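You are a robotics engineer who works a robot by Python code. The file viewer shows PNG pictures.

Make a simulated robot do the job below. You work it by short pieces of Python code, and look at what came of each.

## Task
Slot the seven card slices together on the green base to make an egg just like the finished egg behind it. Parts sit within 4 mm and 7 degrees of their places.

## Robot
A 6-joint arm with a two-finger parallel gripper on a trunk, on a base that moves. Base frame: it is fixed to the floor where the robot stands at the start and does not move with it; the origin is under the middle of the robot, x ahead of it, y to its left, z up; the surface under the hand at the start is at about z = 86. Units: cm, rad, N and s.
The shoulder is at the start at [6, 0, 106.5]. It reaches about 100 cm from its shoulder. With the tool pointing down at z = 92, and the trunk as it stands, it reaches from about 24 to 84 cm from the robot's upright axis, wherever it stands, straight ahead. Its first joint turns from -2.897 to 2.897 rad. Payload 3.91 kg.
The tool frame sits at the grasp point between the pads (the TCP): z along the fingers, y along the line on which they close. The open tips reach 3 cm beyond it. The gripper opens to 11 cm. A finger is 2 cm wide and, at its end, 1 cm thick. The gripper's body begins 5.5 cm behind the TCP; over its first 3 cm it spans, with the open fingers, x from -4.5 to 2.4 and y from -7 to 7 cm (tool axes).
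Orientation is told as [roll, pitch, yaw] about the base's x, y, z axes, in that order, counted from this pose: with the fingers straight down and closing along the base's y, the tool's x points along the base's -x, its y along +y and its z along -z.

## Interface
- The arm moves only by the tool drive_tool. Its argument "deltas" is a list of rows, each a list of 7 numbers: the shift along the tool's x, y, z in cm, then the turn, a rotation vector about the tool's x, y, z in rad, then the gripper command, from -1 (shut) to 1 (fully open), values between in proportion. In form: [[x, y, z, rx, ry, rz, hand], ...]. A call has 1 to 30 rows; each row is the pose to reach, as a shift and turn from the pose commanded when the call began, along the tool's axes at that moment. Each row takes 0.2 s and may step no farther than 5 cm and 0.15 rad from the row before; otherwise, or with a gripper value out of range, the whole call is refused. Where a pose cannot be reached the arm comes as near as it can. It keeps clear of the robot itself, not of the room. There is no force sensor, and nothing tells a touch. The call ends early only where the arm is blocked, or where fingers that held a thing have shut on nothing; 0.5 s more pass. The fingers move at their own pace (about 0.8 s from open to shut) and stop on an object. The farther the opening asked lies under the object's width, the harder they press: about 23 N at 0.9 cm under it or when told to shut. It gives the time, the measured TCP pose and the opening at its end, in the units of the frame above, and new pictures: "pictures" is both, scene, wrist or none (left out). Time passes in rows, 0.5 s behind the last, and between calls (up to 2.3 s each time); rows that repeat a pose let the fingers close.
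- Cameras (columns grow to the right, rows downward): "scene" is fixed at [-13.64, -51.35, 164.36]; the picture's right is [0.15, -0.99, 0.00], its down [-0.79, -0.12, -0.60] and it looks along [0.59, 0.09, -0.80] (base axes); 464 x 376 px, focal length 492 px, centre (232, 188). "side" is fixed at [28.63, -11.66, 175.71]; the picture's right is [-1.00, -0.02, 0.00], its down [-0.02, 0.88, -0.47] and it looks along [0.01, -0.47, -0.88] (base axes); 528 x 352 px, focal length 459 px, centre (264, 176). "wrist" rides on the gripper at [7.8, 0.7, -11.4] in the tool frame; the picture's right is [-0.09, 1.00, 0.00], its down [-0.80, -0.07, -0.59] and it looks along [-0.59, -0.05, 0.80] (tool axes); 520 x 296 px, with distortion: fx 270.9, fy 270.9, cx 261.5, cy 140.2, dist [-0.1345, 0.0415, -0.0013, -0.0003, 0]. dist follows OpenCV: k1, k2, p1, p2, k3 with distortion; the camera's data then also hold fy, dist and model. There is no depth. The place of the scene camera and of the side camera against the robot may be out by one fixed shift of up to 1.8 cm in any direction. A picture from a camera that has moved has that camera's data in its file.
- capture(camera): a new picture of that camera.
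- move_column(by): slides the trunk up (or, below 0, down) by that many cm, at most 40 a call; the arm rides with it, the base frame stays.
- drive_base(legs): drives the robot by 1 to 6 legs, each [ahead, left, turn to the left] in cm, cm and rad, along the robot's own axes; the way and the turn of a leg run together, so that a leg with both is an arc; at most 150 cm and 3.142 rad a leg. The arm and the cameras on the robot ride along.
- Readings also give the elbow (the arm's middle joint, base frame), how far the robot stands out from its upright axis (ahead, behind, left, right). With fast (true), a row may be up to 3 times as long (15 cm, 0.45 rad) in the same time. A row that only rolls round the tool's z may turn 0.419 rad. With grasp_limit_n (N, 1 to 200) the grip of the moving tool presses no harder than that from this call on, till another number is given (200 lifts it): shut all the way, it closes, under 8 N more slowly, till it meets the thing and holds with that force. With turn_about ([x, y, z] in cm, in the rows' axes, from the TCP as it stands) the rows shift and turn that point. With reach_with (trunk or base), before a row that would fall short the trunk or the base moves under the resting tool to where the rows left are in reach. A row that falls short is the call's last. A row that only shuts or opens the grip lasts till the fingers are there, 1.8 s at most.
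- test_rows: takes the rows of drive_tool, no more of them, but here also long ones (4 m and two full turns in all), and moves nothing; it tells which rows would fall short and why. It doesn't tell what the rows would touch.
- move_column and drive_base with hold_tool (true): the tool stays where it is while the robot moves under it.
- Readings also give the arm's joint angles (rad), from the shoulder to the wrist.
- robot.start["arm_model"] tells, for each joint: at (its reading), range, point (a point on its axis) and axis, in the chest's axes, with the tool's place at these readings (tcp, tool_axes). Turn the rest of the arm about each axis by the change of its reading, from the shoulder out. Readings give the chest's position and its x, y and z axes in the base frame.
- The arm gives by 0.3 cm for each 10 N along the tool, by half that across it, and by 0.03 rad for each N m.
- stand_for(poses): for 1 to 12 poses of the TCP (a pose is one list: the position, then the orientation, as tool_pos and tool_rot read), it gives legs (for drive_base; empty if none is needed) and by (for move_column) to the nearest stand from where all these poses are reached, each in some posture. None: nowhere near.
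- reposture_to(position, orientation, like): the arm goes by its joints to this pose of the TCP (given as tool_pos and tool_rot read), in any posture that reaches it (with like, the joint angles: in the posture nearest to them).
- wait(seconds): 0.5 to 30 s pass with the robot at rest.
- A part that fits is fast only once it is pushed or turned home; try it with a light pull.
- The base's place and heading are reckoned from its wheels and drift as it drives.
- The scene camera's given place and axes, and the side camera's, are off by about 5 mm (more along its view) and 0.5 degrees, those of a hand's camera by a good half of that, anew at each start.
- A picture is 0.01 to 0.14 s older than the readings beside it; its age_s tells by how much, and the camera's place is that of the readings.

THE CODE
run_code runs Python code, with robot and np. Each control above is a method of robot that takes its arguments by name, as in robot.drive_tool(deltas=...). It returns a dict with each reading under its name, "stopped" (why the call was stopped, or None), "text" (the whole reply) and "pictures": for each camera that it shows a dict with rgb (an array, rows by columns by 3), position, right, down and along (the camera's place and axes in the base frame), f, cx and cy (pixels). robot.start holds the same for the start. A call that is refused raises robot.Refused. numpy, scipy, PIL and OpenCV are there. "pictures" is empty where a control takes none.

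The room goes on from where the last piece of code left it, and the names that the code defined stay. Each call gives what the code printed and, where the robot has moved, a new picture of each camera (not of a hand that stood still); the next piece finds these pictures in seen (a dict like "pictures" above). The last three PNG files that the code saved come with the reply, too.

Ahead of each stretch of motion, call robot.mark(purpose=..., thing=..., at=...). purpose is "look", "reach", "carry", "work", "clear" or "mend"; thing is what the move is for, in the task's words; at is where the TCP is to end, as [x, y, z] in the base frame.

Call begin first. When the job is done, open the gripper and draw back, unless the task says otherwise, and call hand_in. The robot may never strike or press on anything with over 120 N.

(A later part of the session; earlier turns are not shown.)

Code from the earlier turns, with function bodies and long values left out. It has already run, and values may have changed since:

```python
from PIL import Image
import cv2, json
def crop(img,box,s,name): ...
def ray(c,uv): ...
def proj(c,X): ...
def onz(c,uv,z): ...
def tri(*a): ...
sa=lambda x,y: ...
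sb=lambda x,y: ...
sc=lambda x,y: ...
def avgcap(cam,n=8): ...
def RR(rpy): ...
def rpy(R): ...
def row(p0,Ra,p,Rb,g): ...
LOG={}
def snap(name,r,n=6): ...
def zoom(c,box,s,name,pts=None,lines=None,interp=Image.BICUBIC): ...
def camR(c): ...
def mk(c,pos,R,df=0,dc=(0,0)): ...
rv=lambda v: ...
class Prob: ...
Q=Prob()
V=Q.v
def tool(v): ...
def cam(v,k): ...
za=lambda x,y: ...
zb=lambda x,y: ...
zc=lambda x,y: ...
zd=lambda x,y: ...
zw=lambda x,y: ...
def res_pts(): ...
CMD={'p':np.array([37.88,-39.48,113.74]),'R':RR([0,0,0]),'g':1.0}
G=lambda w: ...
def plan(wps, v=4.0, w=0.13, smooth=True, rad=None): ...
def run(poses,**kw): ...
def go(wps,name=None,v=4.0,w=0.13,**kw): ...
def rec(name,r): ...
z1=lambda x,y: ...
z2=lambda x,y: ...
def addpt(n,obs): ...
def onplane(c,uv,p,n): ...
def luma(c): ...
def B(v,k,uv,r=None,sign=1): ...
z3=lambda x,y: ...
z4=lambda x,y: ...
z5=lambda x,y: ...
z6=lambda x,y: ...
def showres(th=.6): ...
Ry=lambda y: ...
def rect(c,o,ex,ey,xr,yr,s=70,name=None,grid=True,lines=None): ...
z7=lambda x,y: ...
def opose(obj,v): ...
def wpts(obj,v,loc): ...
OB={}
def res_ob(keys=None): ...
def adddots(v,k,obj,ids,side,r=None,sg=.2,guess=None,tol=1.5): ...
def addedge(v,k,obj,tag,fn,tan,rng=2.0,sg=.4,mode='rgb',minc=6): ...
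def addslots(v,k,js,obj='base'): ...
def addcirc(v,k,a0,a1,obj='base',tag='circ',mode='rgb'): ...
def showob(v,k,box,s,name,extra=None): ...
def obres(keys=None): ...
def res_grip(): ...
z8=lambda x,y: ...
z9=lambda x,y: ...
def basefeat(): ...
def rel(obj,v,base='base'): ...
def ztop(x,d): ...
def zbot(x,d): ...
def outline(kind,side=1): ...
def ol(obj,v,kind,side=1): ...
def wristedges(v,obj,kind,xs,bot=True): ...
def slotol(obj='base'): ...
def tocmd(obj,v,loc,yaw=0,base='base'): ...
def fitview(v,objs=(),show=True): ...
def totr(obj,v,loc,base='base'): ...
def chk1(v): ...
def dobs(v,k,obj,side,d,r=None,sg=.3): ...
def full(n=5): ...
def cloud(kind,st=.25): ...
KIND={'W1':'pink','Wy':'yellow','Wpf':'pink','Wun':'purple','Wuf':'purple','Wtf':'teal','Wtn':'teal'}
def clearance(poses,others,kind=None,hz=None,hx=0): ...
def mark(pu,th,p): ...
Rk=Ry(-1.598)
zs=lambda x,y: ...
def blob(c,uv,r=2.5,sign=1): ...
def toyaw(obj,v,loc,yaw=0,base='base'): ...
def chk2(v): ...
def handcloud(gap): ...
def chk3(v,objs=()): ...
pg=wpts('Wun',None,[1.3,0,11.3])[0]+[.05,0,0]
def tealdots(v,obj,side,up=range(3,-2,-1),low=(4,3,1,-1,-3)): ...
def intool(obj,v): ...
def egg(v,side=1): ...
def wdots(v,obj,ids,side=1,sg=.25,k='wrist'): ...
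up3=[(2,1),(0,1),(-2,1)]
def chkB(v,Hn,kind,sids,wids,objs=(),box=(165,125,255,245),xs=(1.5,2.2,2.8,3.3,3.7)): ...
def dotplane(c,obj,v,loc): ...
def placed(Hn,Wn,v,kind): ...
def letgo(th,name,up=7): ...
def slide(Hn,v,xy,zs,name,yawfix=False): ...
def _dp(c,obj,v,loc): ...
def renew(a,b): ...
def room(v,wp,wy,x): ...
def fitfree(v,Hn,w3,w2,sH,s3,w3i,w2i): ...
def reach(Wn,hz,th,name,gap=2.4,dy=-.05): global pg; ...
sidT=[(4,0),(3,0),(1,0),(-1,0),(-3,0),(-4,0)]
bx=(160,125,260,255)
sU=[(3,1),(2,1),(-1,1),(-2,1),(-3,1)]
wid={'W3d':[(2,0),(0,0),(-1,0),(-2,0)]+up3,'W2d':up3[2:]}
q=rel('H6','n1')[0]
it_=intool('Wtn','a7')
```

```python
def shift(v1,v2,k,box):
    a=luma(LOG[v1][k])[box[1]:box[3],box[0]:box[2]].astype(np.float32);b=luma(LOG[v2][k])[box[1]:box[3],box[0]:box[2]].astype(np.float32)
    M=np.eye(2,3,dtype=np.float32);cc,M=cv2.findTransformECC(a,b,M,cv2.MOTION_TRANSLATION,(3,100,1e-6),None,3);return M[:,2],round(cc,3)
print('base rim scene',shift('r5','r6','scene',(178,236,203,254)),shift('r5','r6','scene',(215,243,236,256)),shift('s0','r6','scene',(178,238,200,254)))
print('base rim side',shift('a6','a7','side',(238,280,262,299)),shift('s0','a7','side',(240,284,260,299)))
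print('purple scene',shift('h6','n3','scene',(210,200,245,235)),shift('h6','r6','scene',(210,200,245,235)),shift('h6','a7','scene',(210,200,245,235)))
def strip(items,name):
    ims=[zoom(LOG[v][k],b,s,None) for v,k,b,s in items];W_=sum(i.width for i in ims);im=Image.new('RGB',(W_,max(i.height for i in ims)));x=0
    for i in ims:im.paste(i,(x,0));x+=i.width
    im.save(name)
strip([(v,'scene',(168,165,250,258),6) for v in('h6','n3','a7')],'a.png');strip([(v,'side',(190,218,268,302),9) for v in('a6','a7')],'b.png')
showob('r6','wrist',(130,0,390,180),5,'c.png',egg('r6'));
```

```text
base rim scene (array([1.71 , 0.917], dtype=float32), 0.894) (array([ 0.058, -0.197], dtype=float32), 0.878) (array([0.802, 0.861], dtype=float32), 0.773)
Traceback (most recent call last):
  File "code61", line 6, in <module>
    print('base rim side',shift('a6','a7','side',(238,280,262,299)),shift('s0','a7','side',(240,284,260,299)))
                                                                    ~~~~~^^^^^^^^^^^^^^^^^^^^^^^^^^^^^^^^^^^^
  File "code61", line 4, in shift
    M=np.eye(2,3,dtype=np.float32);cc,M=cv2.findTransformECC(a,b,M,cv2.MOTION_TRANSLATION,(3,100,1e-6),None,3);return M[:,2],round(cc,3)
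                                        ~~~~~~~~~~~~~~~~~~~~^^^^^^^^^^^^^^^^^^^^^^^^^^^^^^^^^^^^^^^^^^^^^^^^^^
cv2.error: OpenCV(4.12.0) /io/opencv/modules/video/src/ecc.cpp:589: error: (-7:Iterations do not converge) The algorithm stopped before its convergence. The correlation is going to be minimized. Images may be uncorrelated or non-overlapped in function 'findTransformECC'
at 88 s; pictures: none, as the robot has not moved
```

```python
def strip(items,name):
    ims=[zoom(LOG[v][k],b,s,None) for v,k,b,s in items];W_=sum(i.width for i in ims);im=Image.new('RGB',(W_,max(i.height for i in ims)));x=0
    for i in ims:im.paste(i,(x,0));x+=i.width
    im.save(name)
def rim(v,k,angs):
    a=np.radians(np.array(angs,float));out=[]
    for t in a:
        tt=t+np.radians([-6,-3,0,3,6]);addedge(v,k,'base','tmp',lambda:np.c_[5.75*np.cos(tt),5.75*np.sin(tt),-1.3+0*tt],np.c_[-np.sin(tt),np.cos(tt),0*tt],mode=[0,0,1],rng=2,minc=3)
        o=OB.pop((v,k,'base','tmp'),None)
        out.append(np.nan if o is None else ((o[4]-proj(cam(v,k),wpts('base',v,o[3]())))*o[5]).sum(1).mean())
    return np.round(out,2)
for v in('s0','r3','h6','n3','r6','a7'):print(v,rim(v,'scene',range(70,200,20)),rim(v,'side',range(20,120,20)))
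strip([(v,'scene',(168,165,250,258),6) for v in('h6','n3','a7')],'a.png');strip([(v,'side',(190,218,268,302),9) for v in('a6','a7')],'b.png')
showob('r6','wrist',(130,0,390,180),5,'c.png',egg('r6'));
```

```text
s0 [-0.33  0.06 -0.02 -0.15 -0.29   nan  1.16] [ 0.32 -0.25  0.09 -0.1  -0.22]
r3 [ 0.16  1.76 -0.03 -0.31 -0.29   nan  0.15] [0.33 0.09 0.14 0.53 0.28]
h6 [-0.08  1.78 -0.04 -0.3  -0.32   nan  0.1 ] [0.77 0.08 0.29 0.49 0.04]
n3 [ 0.44  1.8  -0.07 -0.45 -0.3  -0.2   0.46] [ 0.79  0.45 -0.16  0.57 -0.07]
r6 [ 0.41  1.79 -0.01 -0.46 -0.34 -0.17  0.86] [0.54 0.66 0.18 0.13 0.11]
a7 [ 0.66  1.22 -0.02 -0.44 -0.36   nan  0.51] [ 0.28  0.07 -0.16 -0.09  0.08]
at 88 s; pictures: a.png, b.png, c.png
```

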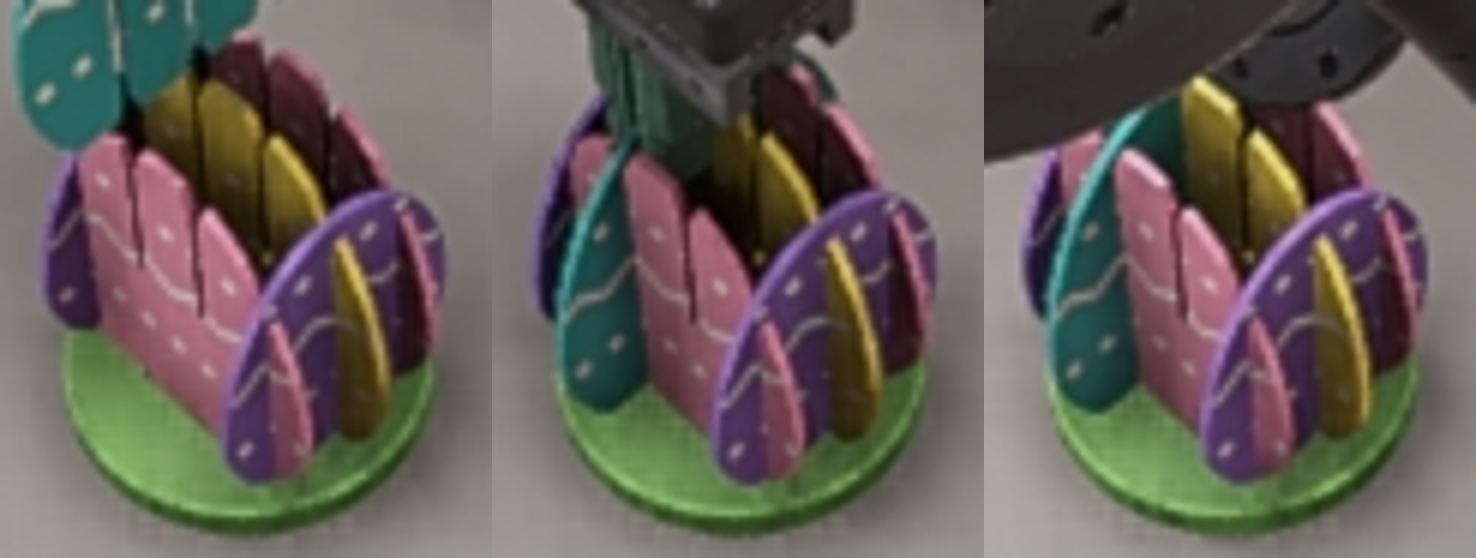

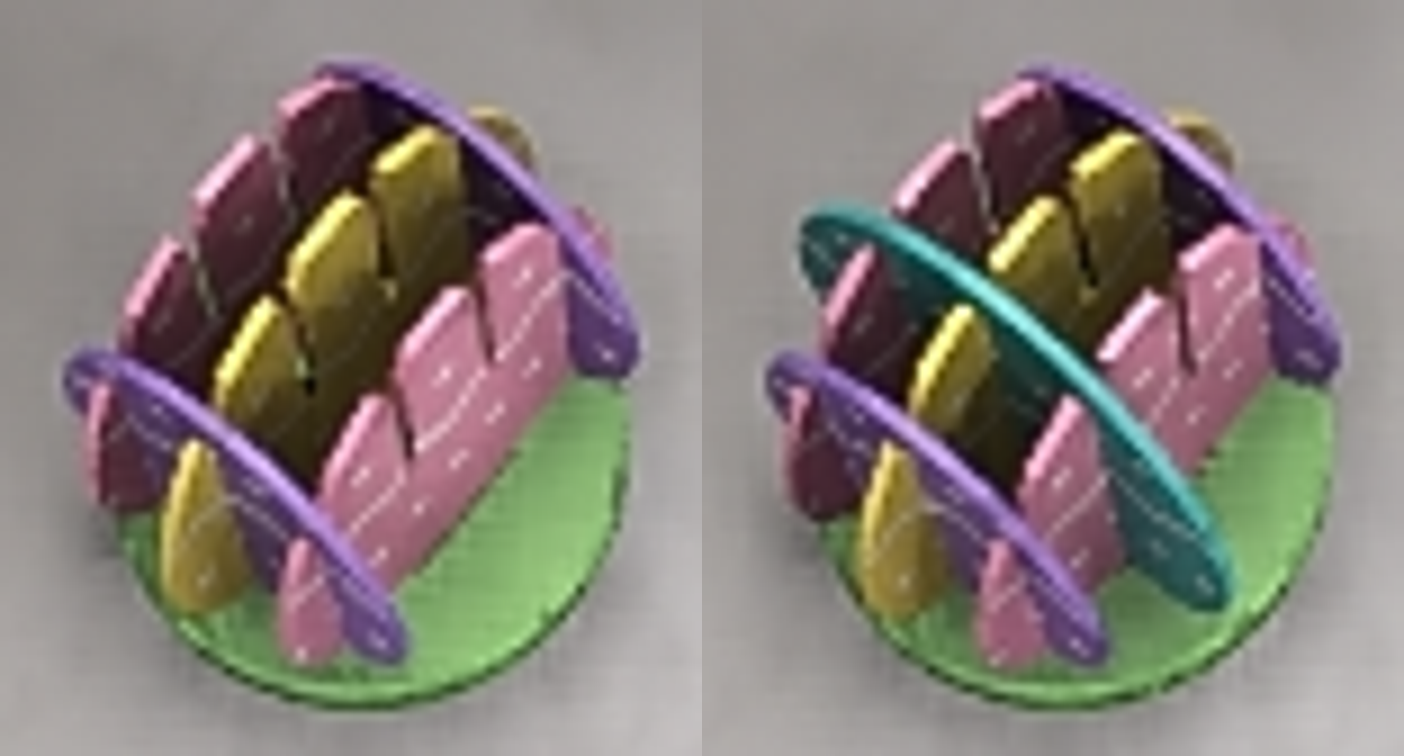

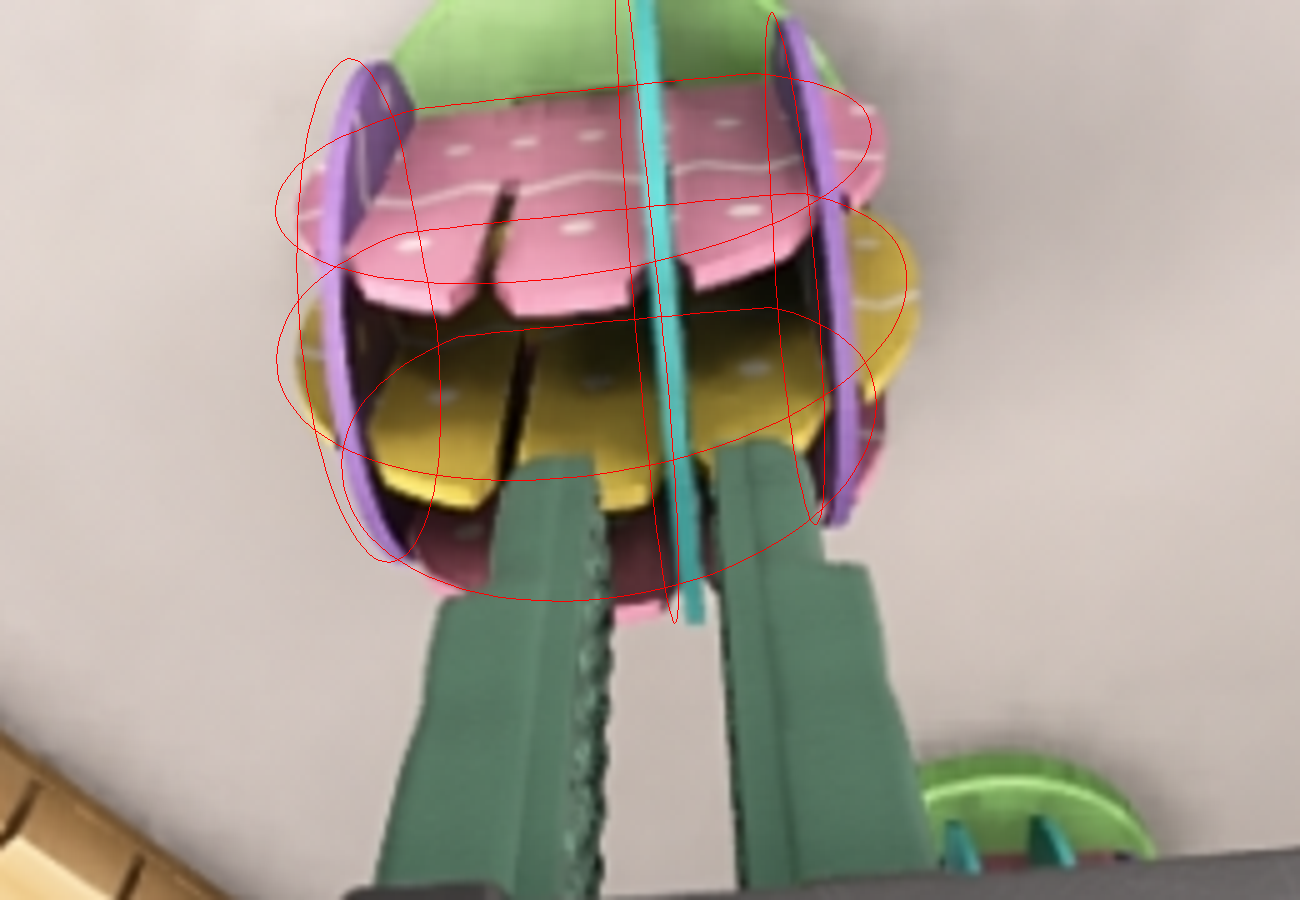

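```python
for v in('h6','n3','r6','a7'):
    c=cam(v,'scene');print(v,[np.round(blob(c,proj(c,wpts(o_,v,l))[0],2.2),2) for o_,l in(('W3d',[0,.15,9.26]),('W3d',[-2.6,.15,9.26]),('W5',[1.3,.15,9.26]),('W5',[3.9,.15,3.45]))])
renew('W3d','W3e');renew('W2d','W2e')
adddots('a7','scene','W3e',[(0,0),(-1,0),(0,1),(-2,1)],1,tol=.75,r=2.2);adddots('a7','side','W3e',[(-1,0),(-2,0),(2,1),(0,1),(-2,1)],1,tol=.75,r=2)
Q.solve(lambda:res_ob(lambda k:k[2]=='W3e'),['W3e']);print(rel('W3e',None));obres(lambda k:k[2]=='W3e')
hx,hz=-1.31,13.27
r=run([(CMD['p'],CMD['R'],-1.)]);assert .15<r['finger_gap']<.4
KIND.pop('Wtn')
RB=RR([0.0,0.0,-.632]);ph=wpts('base',None,[-1.31,-.04-hx,13.4+hz])[0]+[.06,-.08,.03];print(ph)
wp=[(pg+[0,0,3.4],Rk,None,2.5),([26.3,-60,110.5],Ry(-1.45),None),([31,-47,115.8],Ry(-.85),None),(ph+[-.2,-.3,1.7],RB,None),(ph,RB,None,2)]
ps=plan(wp);cl=clearance(ps,list(KIND),'teal',hz,hx);print(cl)
assert cl[:-2].min()>.9
mark('carry','second teal slice',ph-[0,0,13.4]);r=run(ps);rec('h7',r)
Q.add('H7',[hx,.0,hz,.0,0.0,.004],[.1,.15,.1,.005,.01,.002])
wid={'W3e':[(2,0),(0,0),(-2,0)]+up3,'W2e':up3[2:]}
chkB('h7','H7','teal',sidT+sU,wid,['H7','W2e'],xs=(2.6,3.0,3.4,3.8,4.2),box=(160,115,260,255));print(rel('W2e',None))
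```

```text
h6 [array([195.57, 203.94]), array([206.1 , 212.85]), array([218.4 , 212.62]), array([208.89, 240.05])]
n3 [array([195.59, 203.96]), array([206.08, 212.84]), array([218.14, 212.83]), array([208.7 , 240.18])]
r6 [array([195.2 , 203.57]), array([205.66, 212.4 ]), array([217.8 , 212.27]), array([208.29, 240.02])]
a7 [array([195.2 , 203.58]), array([205.67, 212.39]), array([217.8 , 212.27]), array([208.29, 240.02])]
(array([ 0.042,  2.547, -0.016]), array([ 0.014,  0.063, -0.135]))
('a7', 'scene', 'W3e', 'dots') 4 mean [-0.02  0.02] rms 0.04
('a7', 'side', 'W3e', 'dots') 5 mean [ 0.05 -0.09] rms 0.11
rows 1 stopped None t 88.4 pos [24.62, -66.21, 99.9] rot [-0.001, 0.006, -1.599] gap 0.22 trunk [-48.0, 6.0] 
 cmd [ 24.525 -66.363  99.904] [ 0.     0.    -1.598] joints [0.775, 0.618, 0.0, 1.536, 0.003, 0.991, 0.822]
[ 34.102 -39.304 114.113]
[20.02 19.9  17.56 15.71 13.89 11.93 10.15  8.57  7.2   5.65  3.46  1.96  1.03]
rows 13 stopped None t 92.1 pos [34.23, -39.25, 114.19] rot [-0.002, -0.001, -0.633] gap 0.24 trunk [-48.0, 6.0] 
 cmd [ 34.102 -39.304 114.113] [ 0.     0.    -0.632] joints [0.119, 0.283, 0.0, 1.56, -0.002, 1.295, 0.515]
 via cam [ 34.089 -39.297 114.203] [-0.002 -0.004 -0.633]
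20.456764488885742 [-0.128 -0.073 -0.012 -0.001  0.001 -0.   ] [-1.341  0.007 13.306 -0.     0.006  0.004] err [-0.001 -0.019  0.065]
('h7', 'scene', 'H7', 'dots') 11 mean [-0. -0.] rms 0.05
('h7', 'wrist', 'W3e', 'dots') 6 mean [ 0.01 -0.02] rms 0.09
('h7', 'wrist', 'W2e', 'dots') 1 mean [-3.44  0.03] rms 2.43
('h7', 'wrist', 'H7', 'topL') 5 mean 0.04 rms 0.07
(array([-1.402, -0.184, 13.459]), array([ 0.191,  0.365, 89.828]))
(array([-0.005, -0.068,  0.005]), array([-0.231,  0.186, -0.072]))
at 92 s; pictures: scene, wrist, side, b.png, c.png
```

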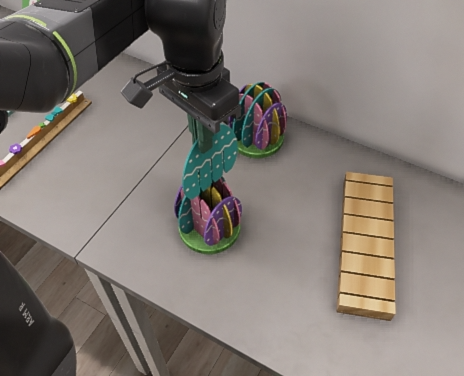

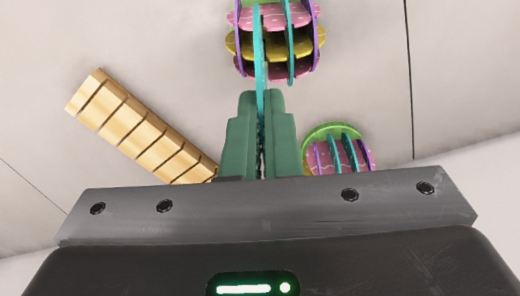

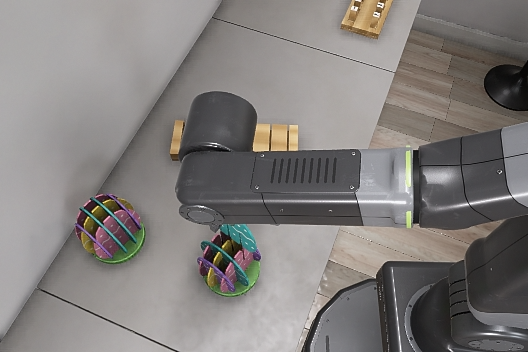

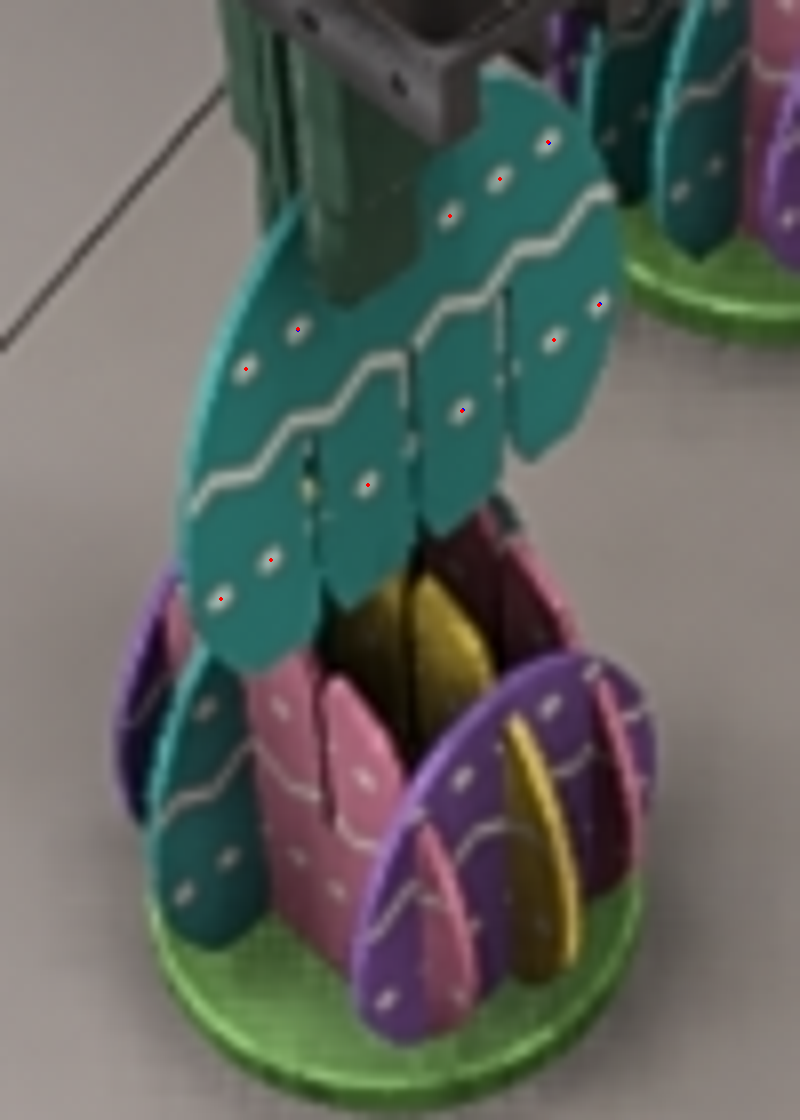

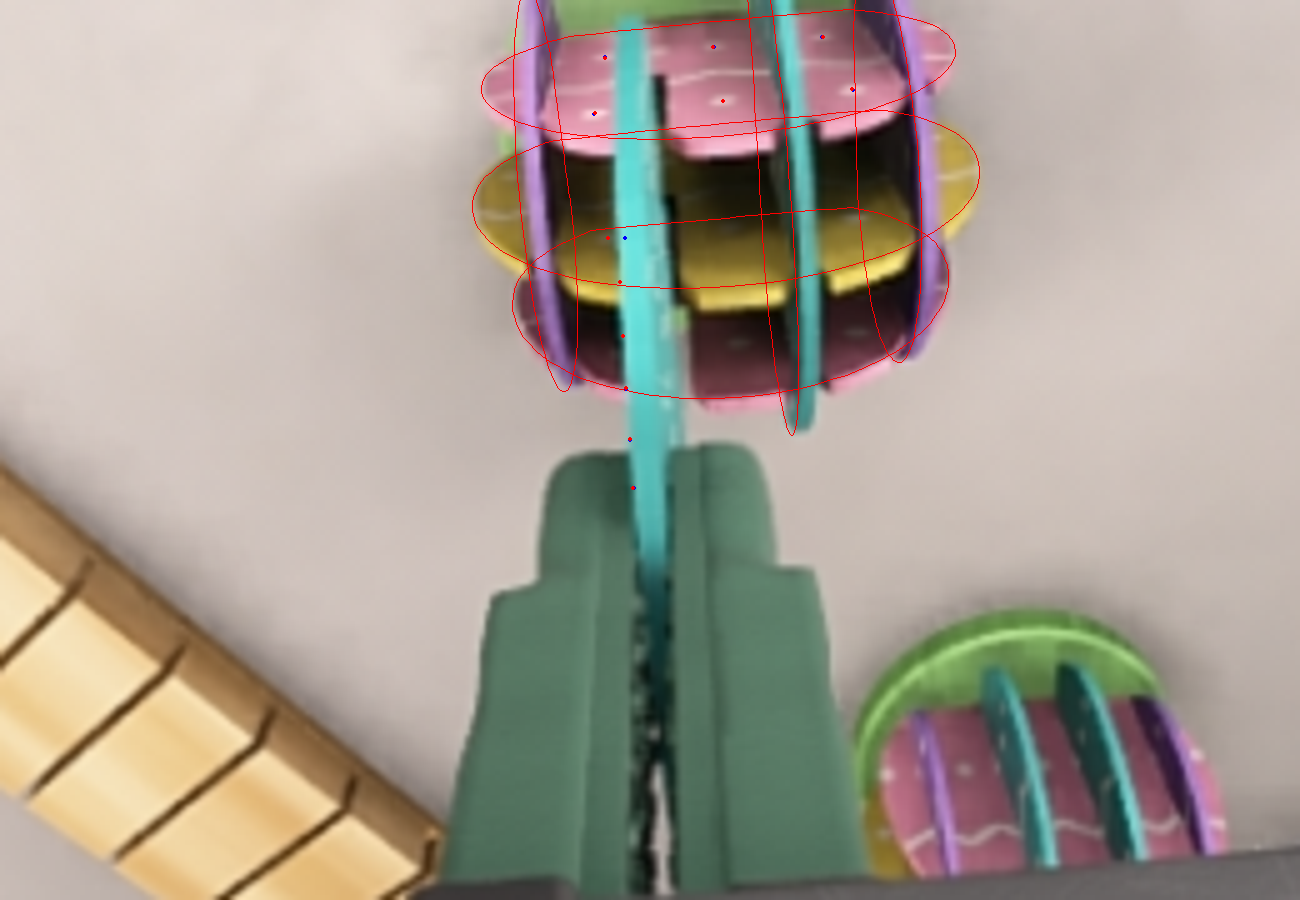

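```python
OB.pop(('h7','wrist','W2e','dots'));wid={'W3e':[(2,0),(0,0),(-2,0)]+up3}
slide('H7','h7',(-1.28,-.06),(13.1,12.6,11.9,11.2,10.6,10.0,9.6),'o1')
chkB('o1','H7','teal',sidT+sU,wid,box=bx)
q=rel('H7','o1')[0];assert abs(q[2]-9.6)<.2 and abs(q[0]+1.27)<.15 and abs(q[1]+.05)<.15
slide('H7','o1',(-1.27*.7+q[0]*.3,-.07*.7+q[1]*.3),(9.0,7.8,6.4,5.0,3.8,3.0),'o2')
wid['W2e']=up3[:1]
chkB('o2','H7','teal',[(4,0),(3,0),(3,1),(2,1)],wid,['W2e'],box=bx);room('o2','W3e','W2e',-.5)
```

```text
rows 7 stopped None t 94.1 pos [34.08, -39.13, 110.32] rot [-0.002, -0.001, -0.633] gap 0.24 trunk [-48.0, 6.0] 
 cmd [ 34.073 -39.132 110.254] [ 0.     0.    -0.632] joints [0.113, 0.323, 0.0, 1.63, -0.003, 1.185, 0.52]
 via cam [ 33.959 -39.12  110.304] [-0.001 -0.003 -0.634]
2.9252419926393944 [-0.048 -0.027 -0.026 -0.    -0.    -0.   ] [-1.341  0.007 13.306 -0.     0.006  0.004] err [-0.041 -0.025  0.04 ]
('o1', 'scene', 'H7', 'dots') 11 mean [-0.01  0.  ] rms 0.04
('o1', 'wrist', 'W3e', 'dots') 6 mean [ 0. -0.] rms 0.14
(array([-1.287, -0.041,  9.576]), array([ 0.102,  0.41 , 89.834]))
rows 6 stopped None t 95.7 pos [34.19, -39.11, 103.77] rot [-0.002, -0.001, -0.633] gap 0.24 trunk [-48.0, 6.0] 
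 cmd [ 34.097 -39.134 103.677] [ 0.     0.    -0.632] joints [0.113, 0.417, 0.0, 1.723, -0.003, 1.0, 0.52]
 via cam [ 34.075 -39.257 103.671] [-0.002 -0.001 -0.634]
8.587433734598513 [-0.124 -0.03  -0.024 -0.001  0.001 -0.   ] [-1.341  0.007 13.306 -0.     0.006  0.004] err [-0.031 -0.006  0.069]
('o2', 'scene', 'H7', 'dots') 4 mean [0.08 0.06] rms 0.15
('o2', 'wrist', 'W3e', 'dots') 6 mean [-0.06 -0.  ] rms 0.15
('o2', 'wrist', 'W2e', 'dots') 1 mean [-0.23 -0.  ] rms 0.16
(array([-1.272, -0.056,  3.028]), array([ 0.177,  0.398, 89.823]))
W3e face in tool [1.107 0.792 5.445]
W2e face in tool [-1.202  0.79   4.821]
at 96 s; pictures: scene, wrist, side, b.png, c.png
```

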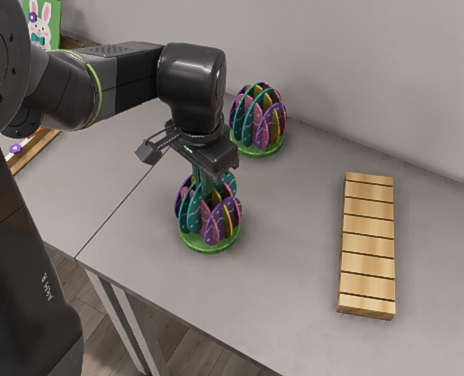

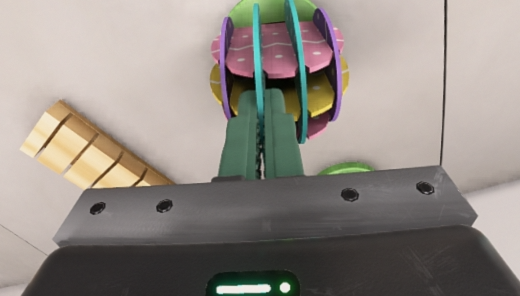

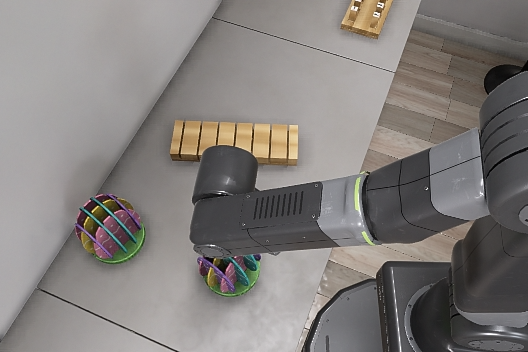

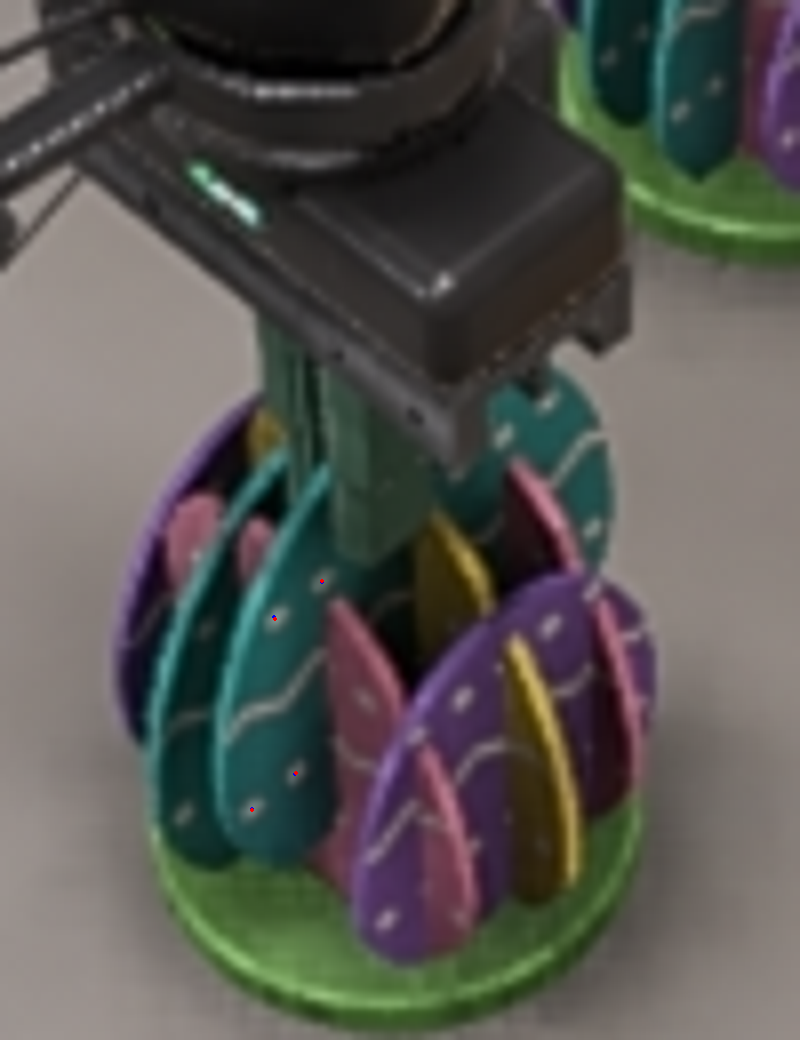

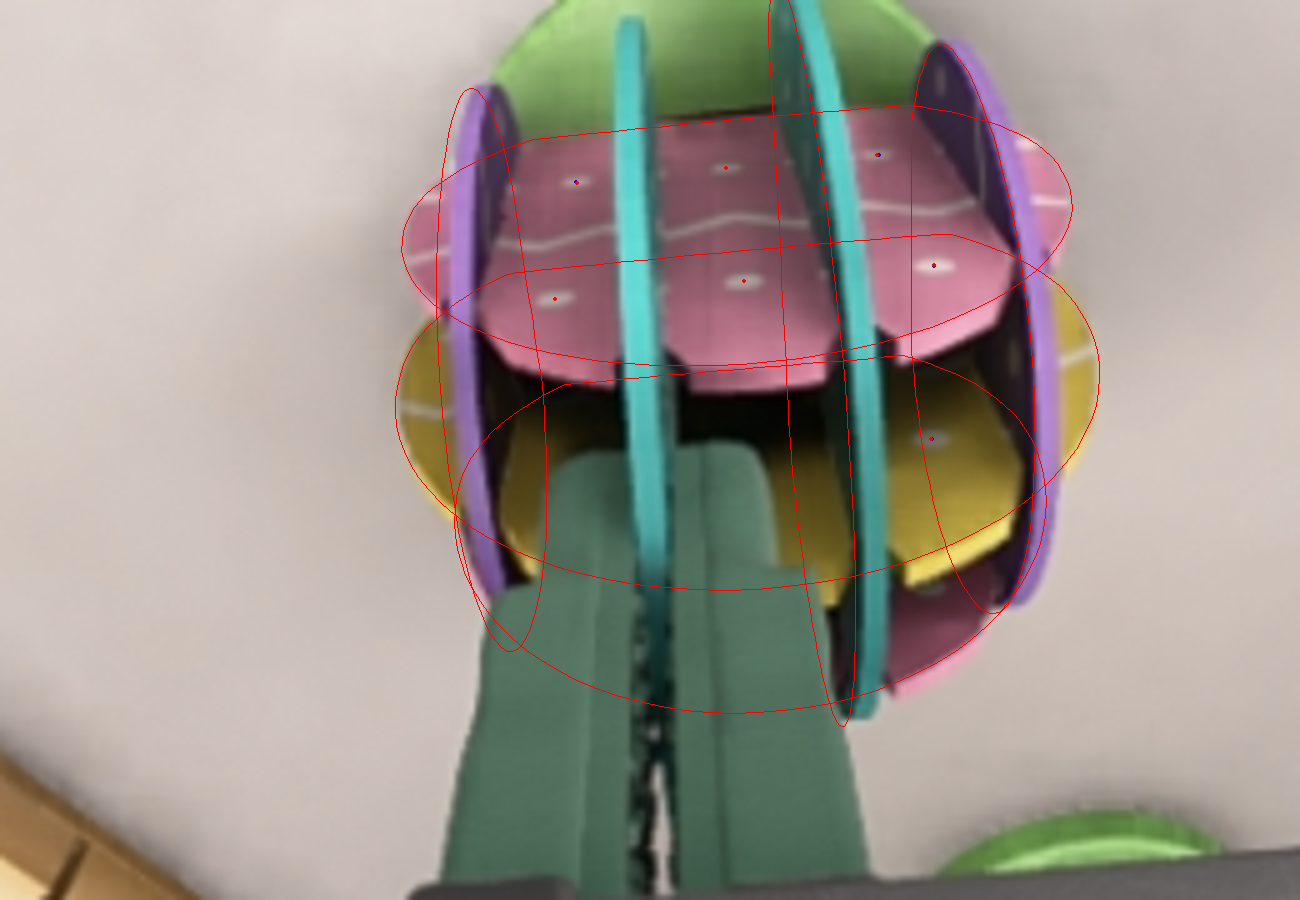

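```python
mark('work','second teal slice',totr('H7','o2',[-1.27,-.08,-.12]))
slide('H7','o2',(-1.27,-.08),(2.5,1.8,1.0,.3,-.12),'o3')
chkB('o3','H7','teal',[(4,0),(3,0),(3,1)],wid,box=bx)
```

```text
rows 5 stopped None t 97.2 pos [34.17, -39.15, 100.64] rot [0.0, 0.001, -0.633] gap 0.24 trunk [-48.0, 6.0] 
 cmd [ 34.118 -39.147 100.529] [ 0.     0.    -0.632] joints [0.115, 0.469, 0.0, 1.756, 0.0, 0.916, 0.517]
 via cam [ 33.9   -39.221 100.777] [ 0.002 -0.002 -0.634]
6.601846656164704 [-0.102 -0.029  0.047 -0.     0.    -0.   ] [-1.341  0.007 13.306 -0.     0.006  0.004] err [-0.049 -0.033  0.158]
('o3', 'scene', 'H7', 'dots') 3 mean [0.17 0.06] rms 0.15
('o3', 'wrist', 'W3e', 'dots') 6 mean [-0.04 -0.03] rms 0.15
('o3', 'wrist', 'W2e', 'dots') 1 mean [-0.28  0.34] rms 0.31
(array([-1.262, -0.053, -0.034]), array([ 0.006,  0.277, 89.813]))
at 97 s; pictures: scene, wrist, side, b.png, c.png
```

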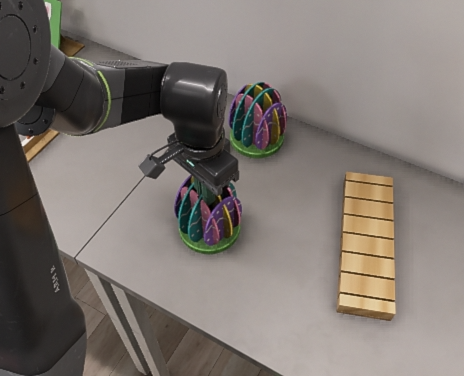

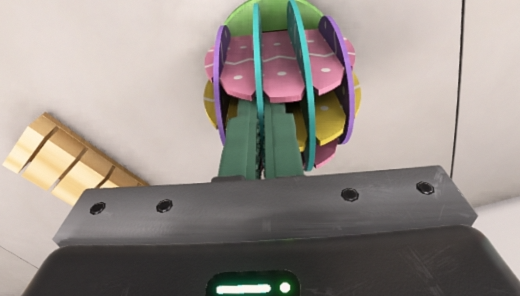

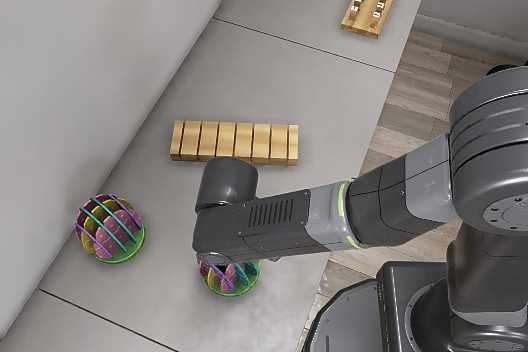

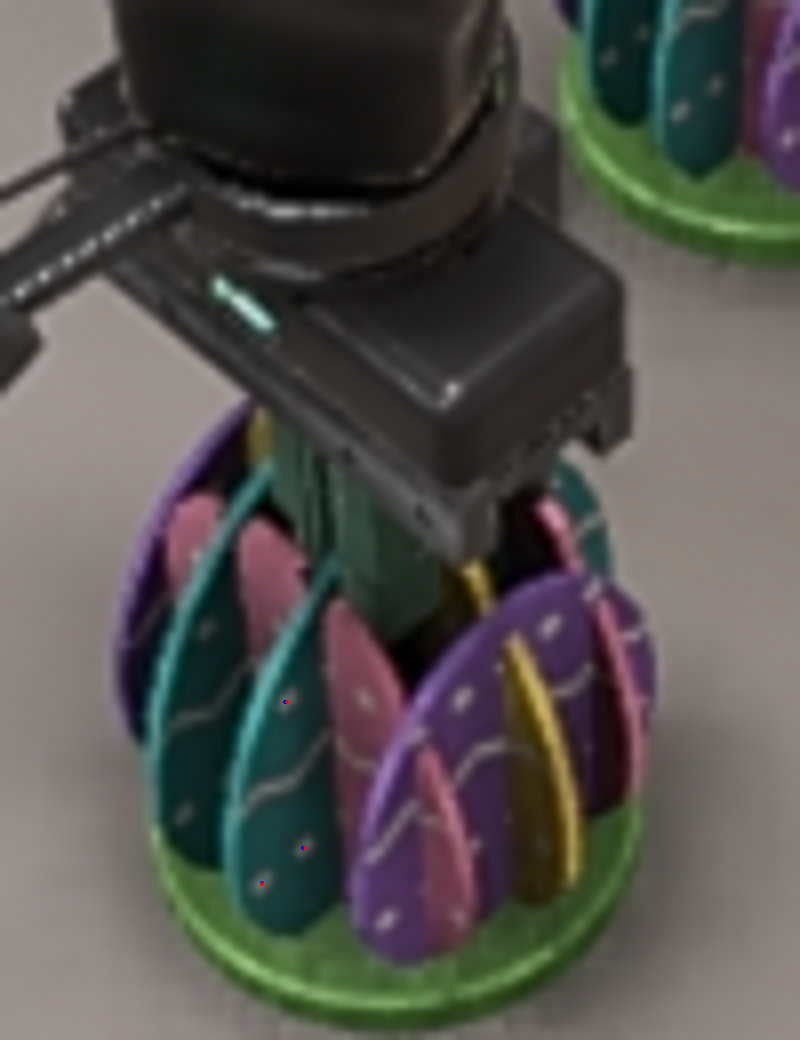

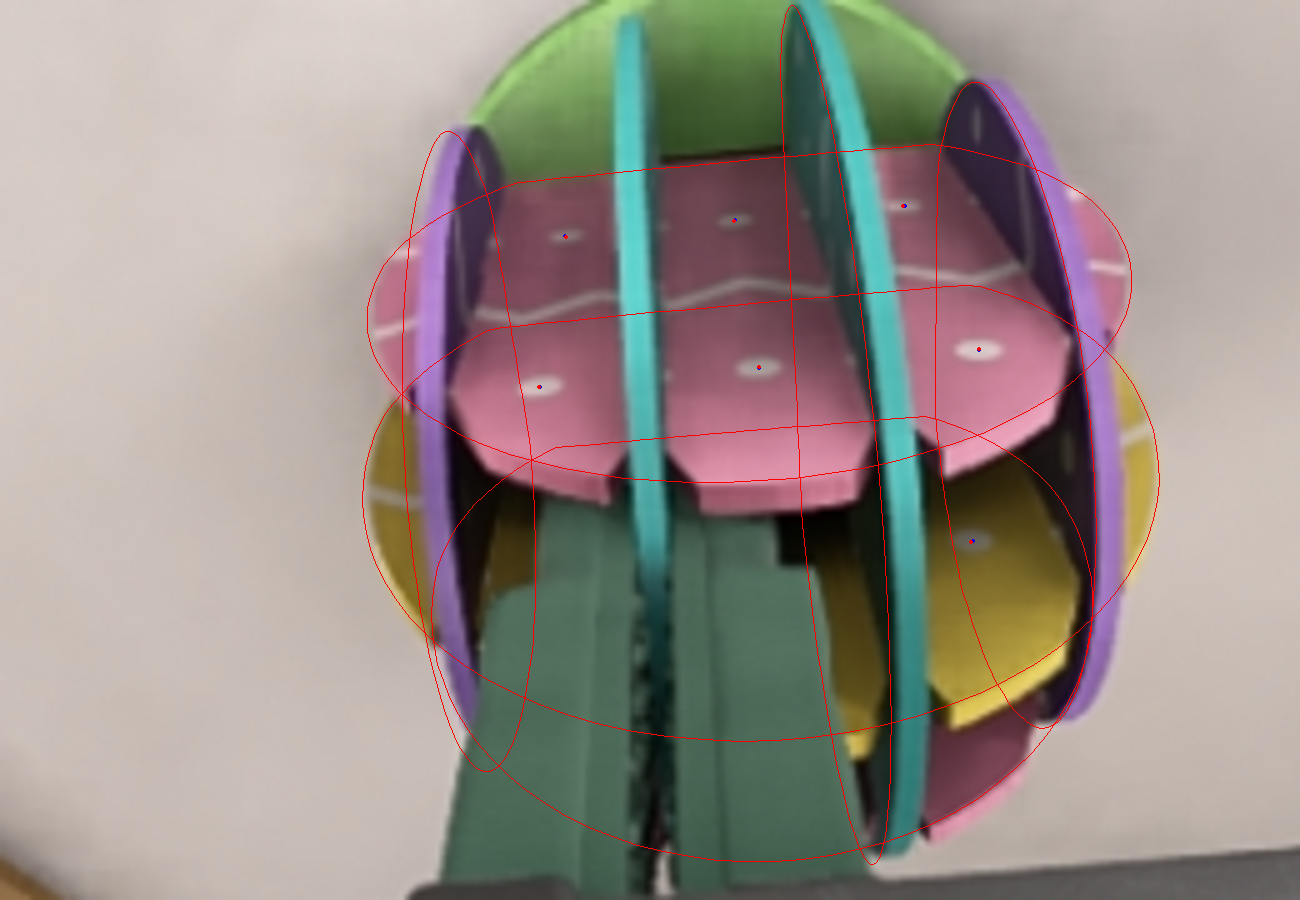

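```python
placed('H7','W7','o3','teal');letgo('second teal slice','r7',up=6.5)
pe=np.array([32,-52,118.]);mark('clear','egg',pe)
r=go([(pe,None,1.0)],'end')
ideal={'I1':('pink',0,-2.6,0),'I2':('yellow',0,0,0),'I3':('pink',0,2.6,0),'I4':('purple',3.9,0,1),'I5':('purple',-3.9,0,1),'I6':('teal',1.3,0,1),'I7':('teal',-1.3,0,1)}
for n,(k,x,y,t) in ideal.items():Q.add(n,np.r_[wpts('base',None,[x,y,0])[0],0,0,V['base'][3]+t*np.pi/2],[.3,.3,.3,.03,.03,.03])
tops=[wpts(n,None,outline(k[0],0)[0][:50]) for n,k in ideal.items()]
wdots('r7','W3e',[(2,0),(0,0),(-2,0)]+up3);fitview('r7',(),False)
a=showob('end','side',(190,215,275,302),8,None,tops);b=showob('r7','wrist',(190,0,360,140),5,None,tops)
im=Image.new('RGB',(a.width+b.width,700));im.paste(a,(0,0));im.paste(b,(a.width,0));im.save('a.png')
zoom(LOG['end']['scene'],(165,70,300,262),6,'b.png');zoom(LOG['end']['side'],(65,180,280,305),6,'c.png')
for n,s_,d_ in(('I3',[(0,1),(-2,1)],([(2,1),(0,1)],1)),('I7',[(4,0),(3,0),(3,1)],([(4,0)],-1)),('I6',[(4,0),(3,1)],([(4,0)],-1)),('I5',[(3,0),(1,1),(-1,1)],([(3,0)],-1))):
    adddots('end','scene',n,s_,1,tol=.75,r=2);adddots('end','side',n,d_[0],d_[1],tol=.75,r=1.8);Q.solve(lambda:res_ob(lambda k:k[2]==n),[n]);print(n,ideal[n],rel(n,None))
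```

```text
rows 5 stopped None t 98.9 pos [34.15, -39.05, 107.11] rot [0.0, 0.001, -0.633] gap 1.23 trunk [-48.0, 6.0] 
 cmd [ 34.118 -39.147 107.029] [ 0.     0.    -0.632] joints [0.115, 0.367, 0.0, 1.677, -0.002, 1.098, 0.518]
 via cam [ 34.108 -39.104 107.072] [-0.001 -0.    -0.633]
rows 6 stopped None t 101.0 pos [32.02, -51.83, 118.0] rot [0.004, -0.002, -0.634] gap 10.98 trunk [-48.0, 6.0] 
 cmd [ 32. -52. 118.] [ 0.     0.    -0.632] joints [0.426, 0.325, 0.0, 1.396, 0.003, 1.419, 0.206]
 via cam [ 31.871 -51.912 117.961] [ 0.005  0.001 -0.633]
I3 ('pink', 0, 2.6, 0) (array([-0.196,  2.547, -0.166]), array([ 0.282,  1.376, -0.368]))
I7 ('teal', -1.3, 0, 1) (array([-1.246,  0.009,  0.009]), array([-0.022, -0.197, 90.013]))
I6 ('teal', 1.3, 0, 1) (array([ 1.299, -0.032, -0.056]), array([ 0.4  , -0.234, 89.985]))
I5 ('purple', -3.9, 0, 1) (array([-3.912, -0.02 , -0.039]), array([ 0.48 , -0.154, 89.997]))
at 101 s; pictures: scene, wrist, side, a.png, b.png, c.png
```

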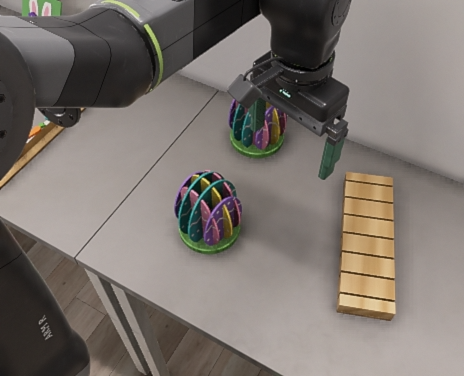

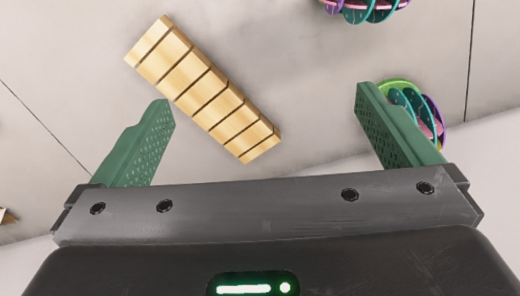

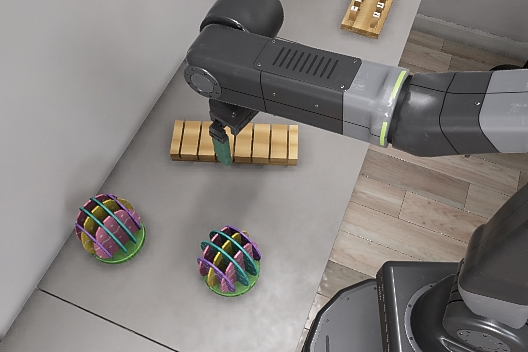

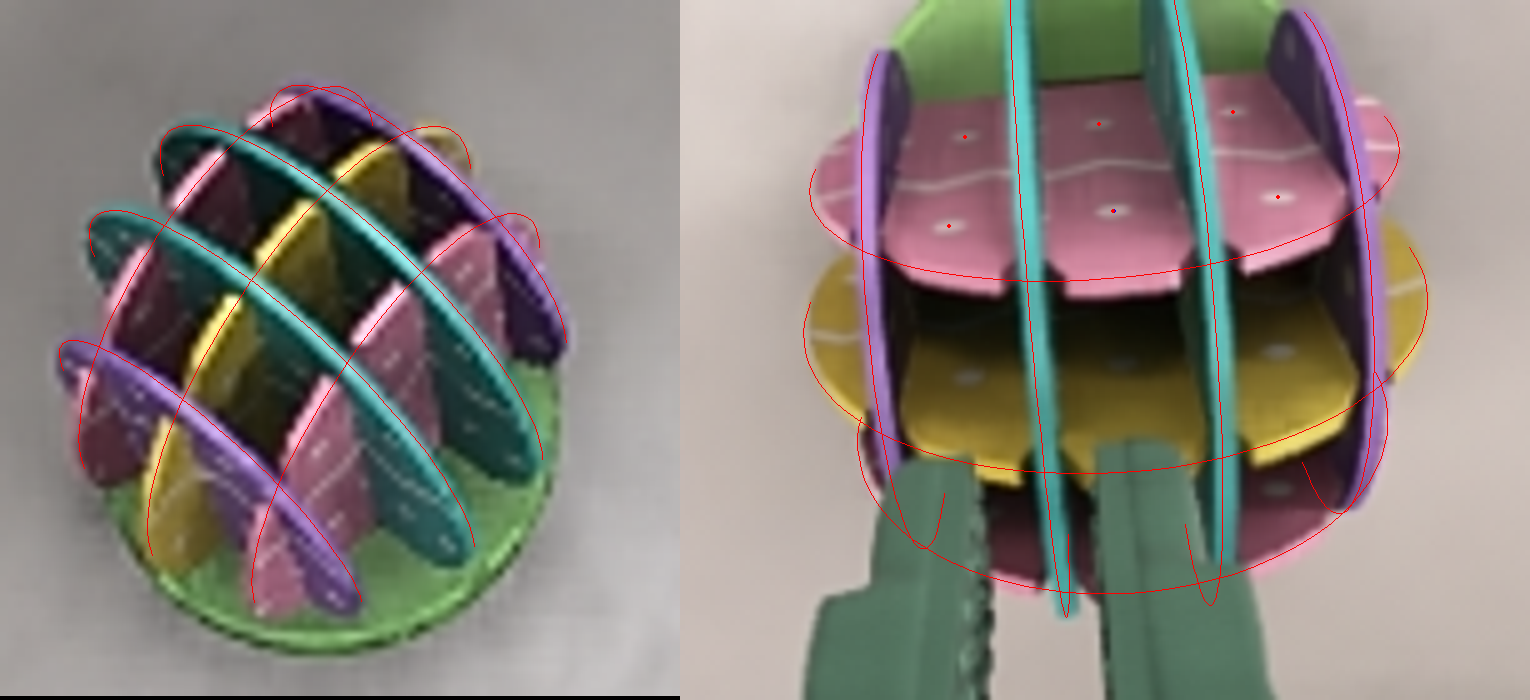

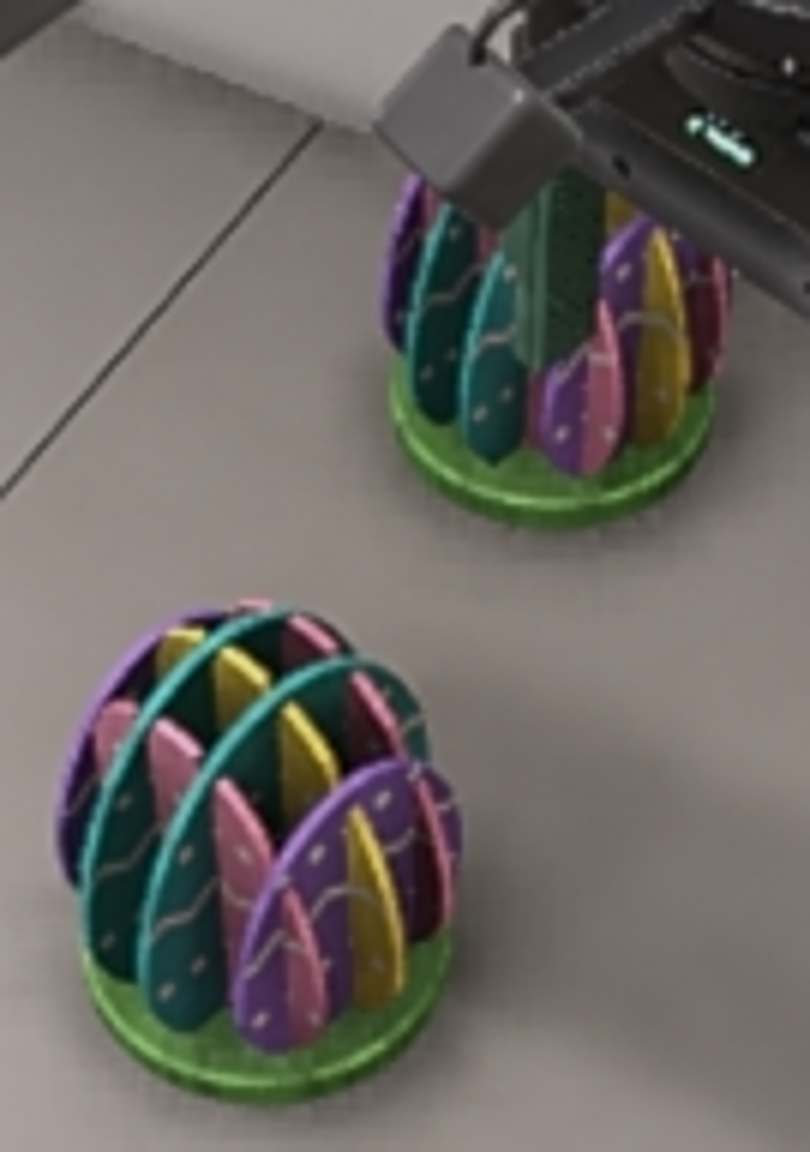

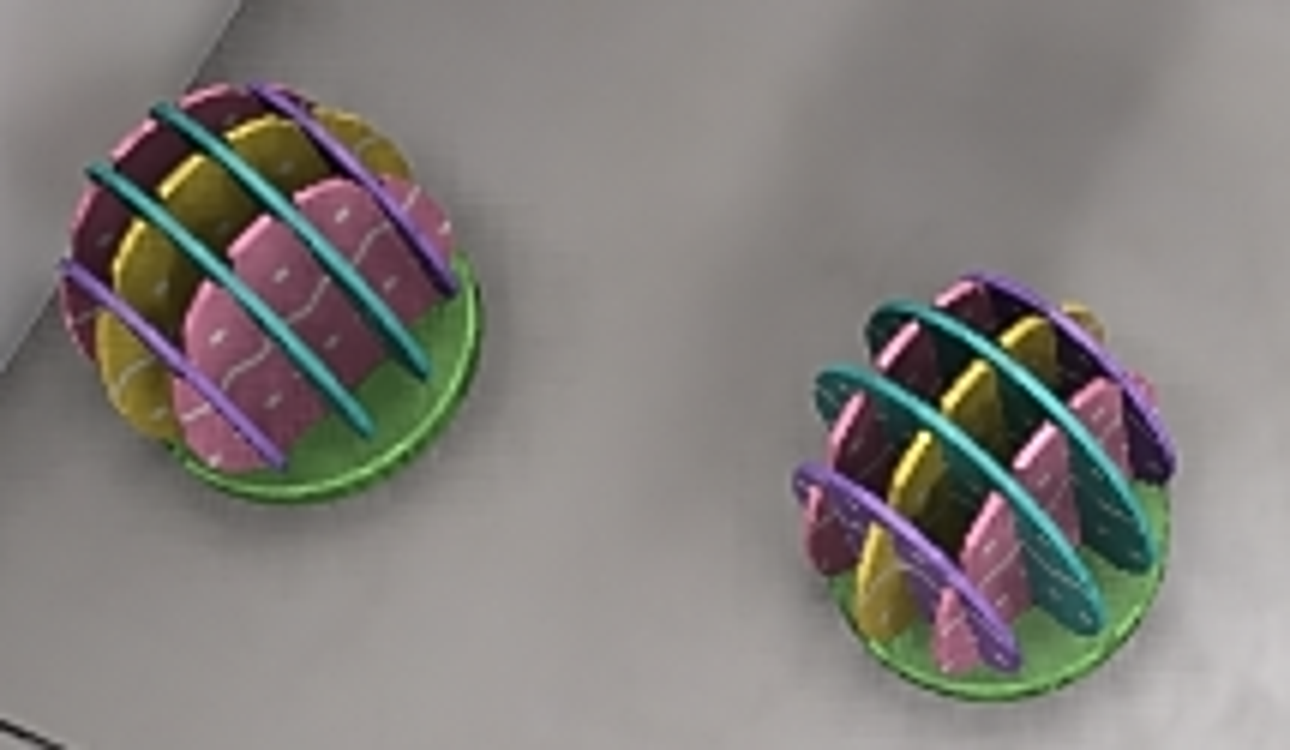

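Request:
hand_in()

```text
Handed in.
```

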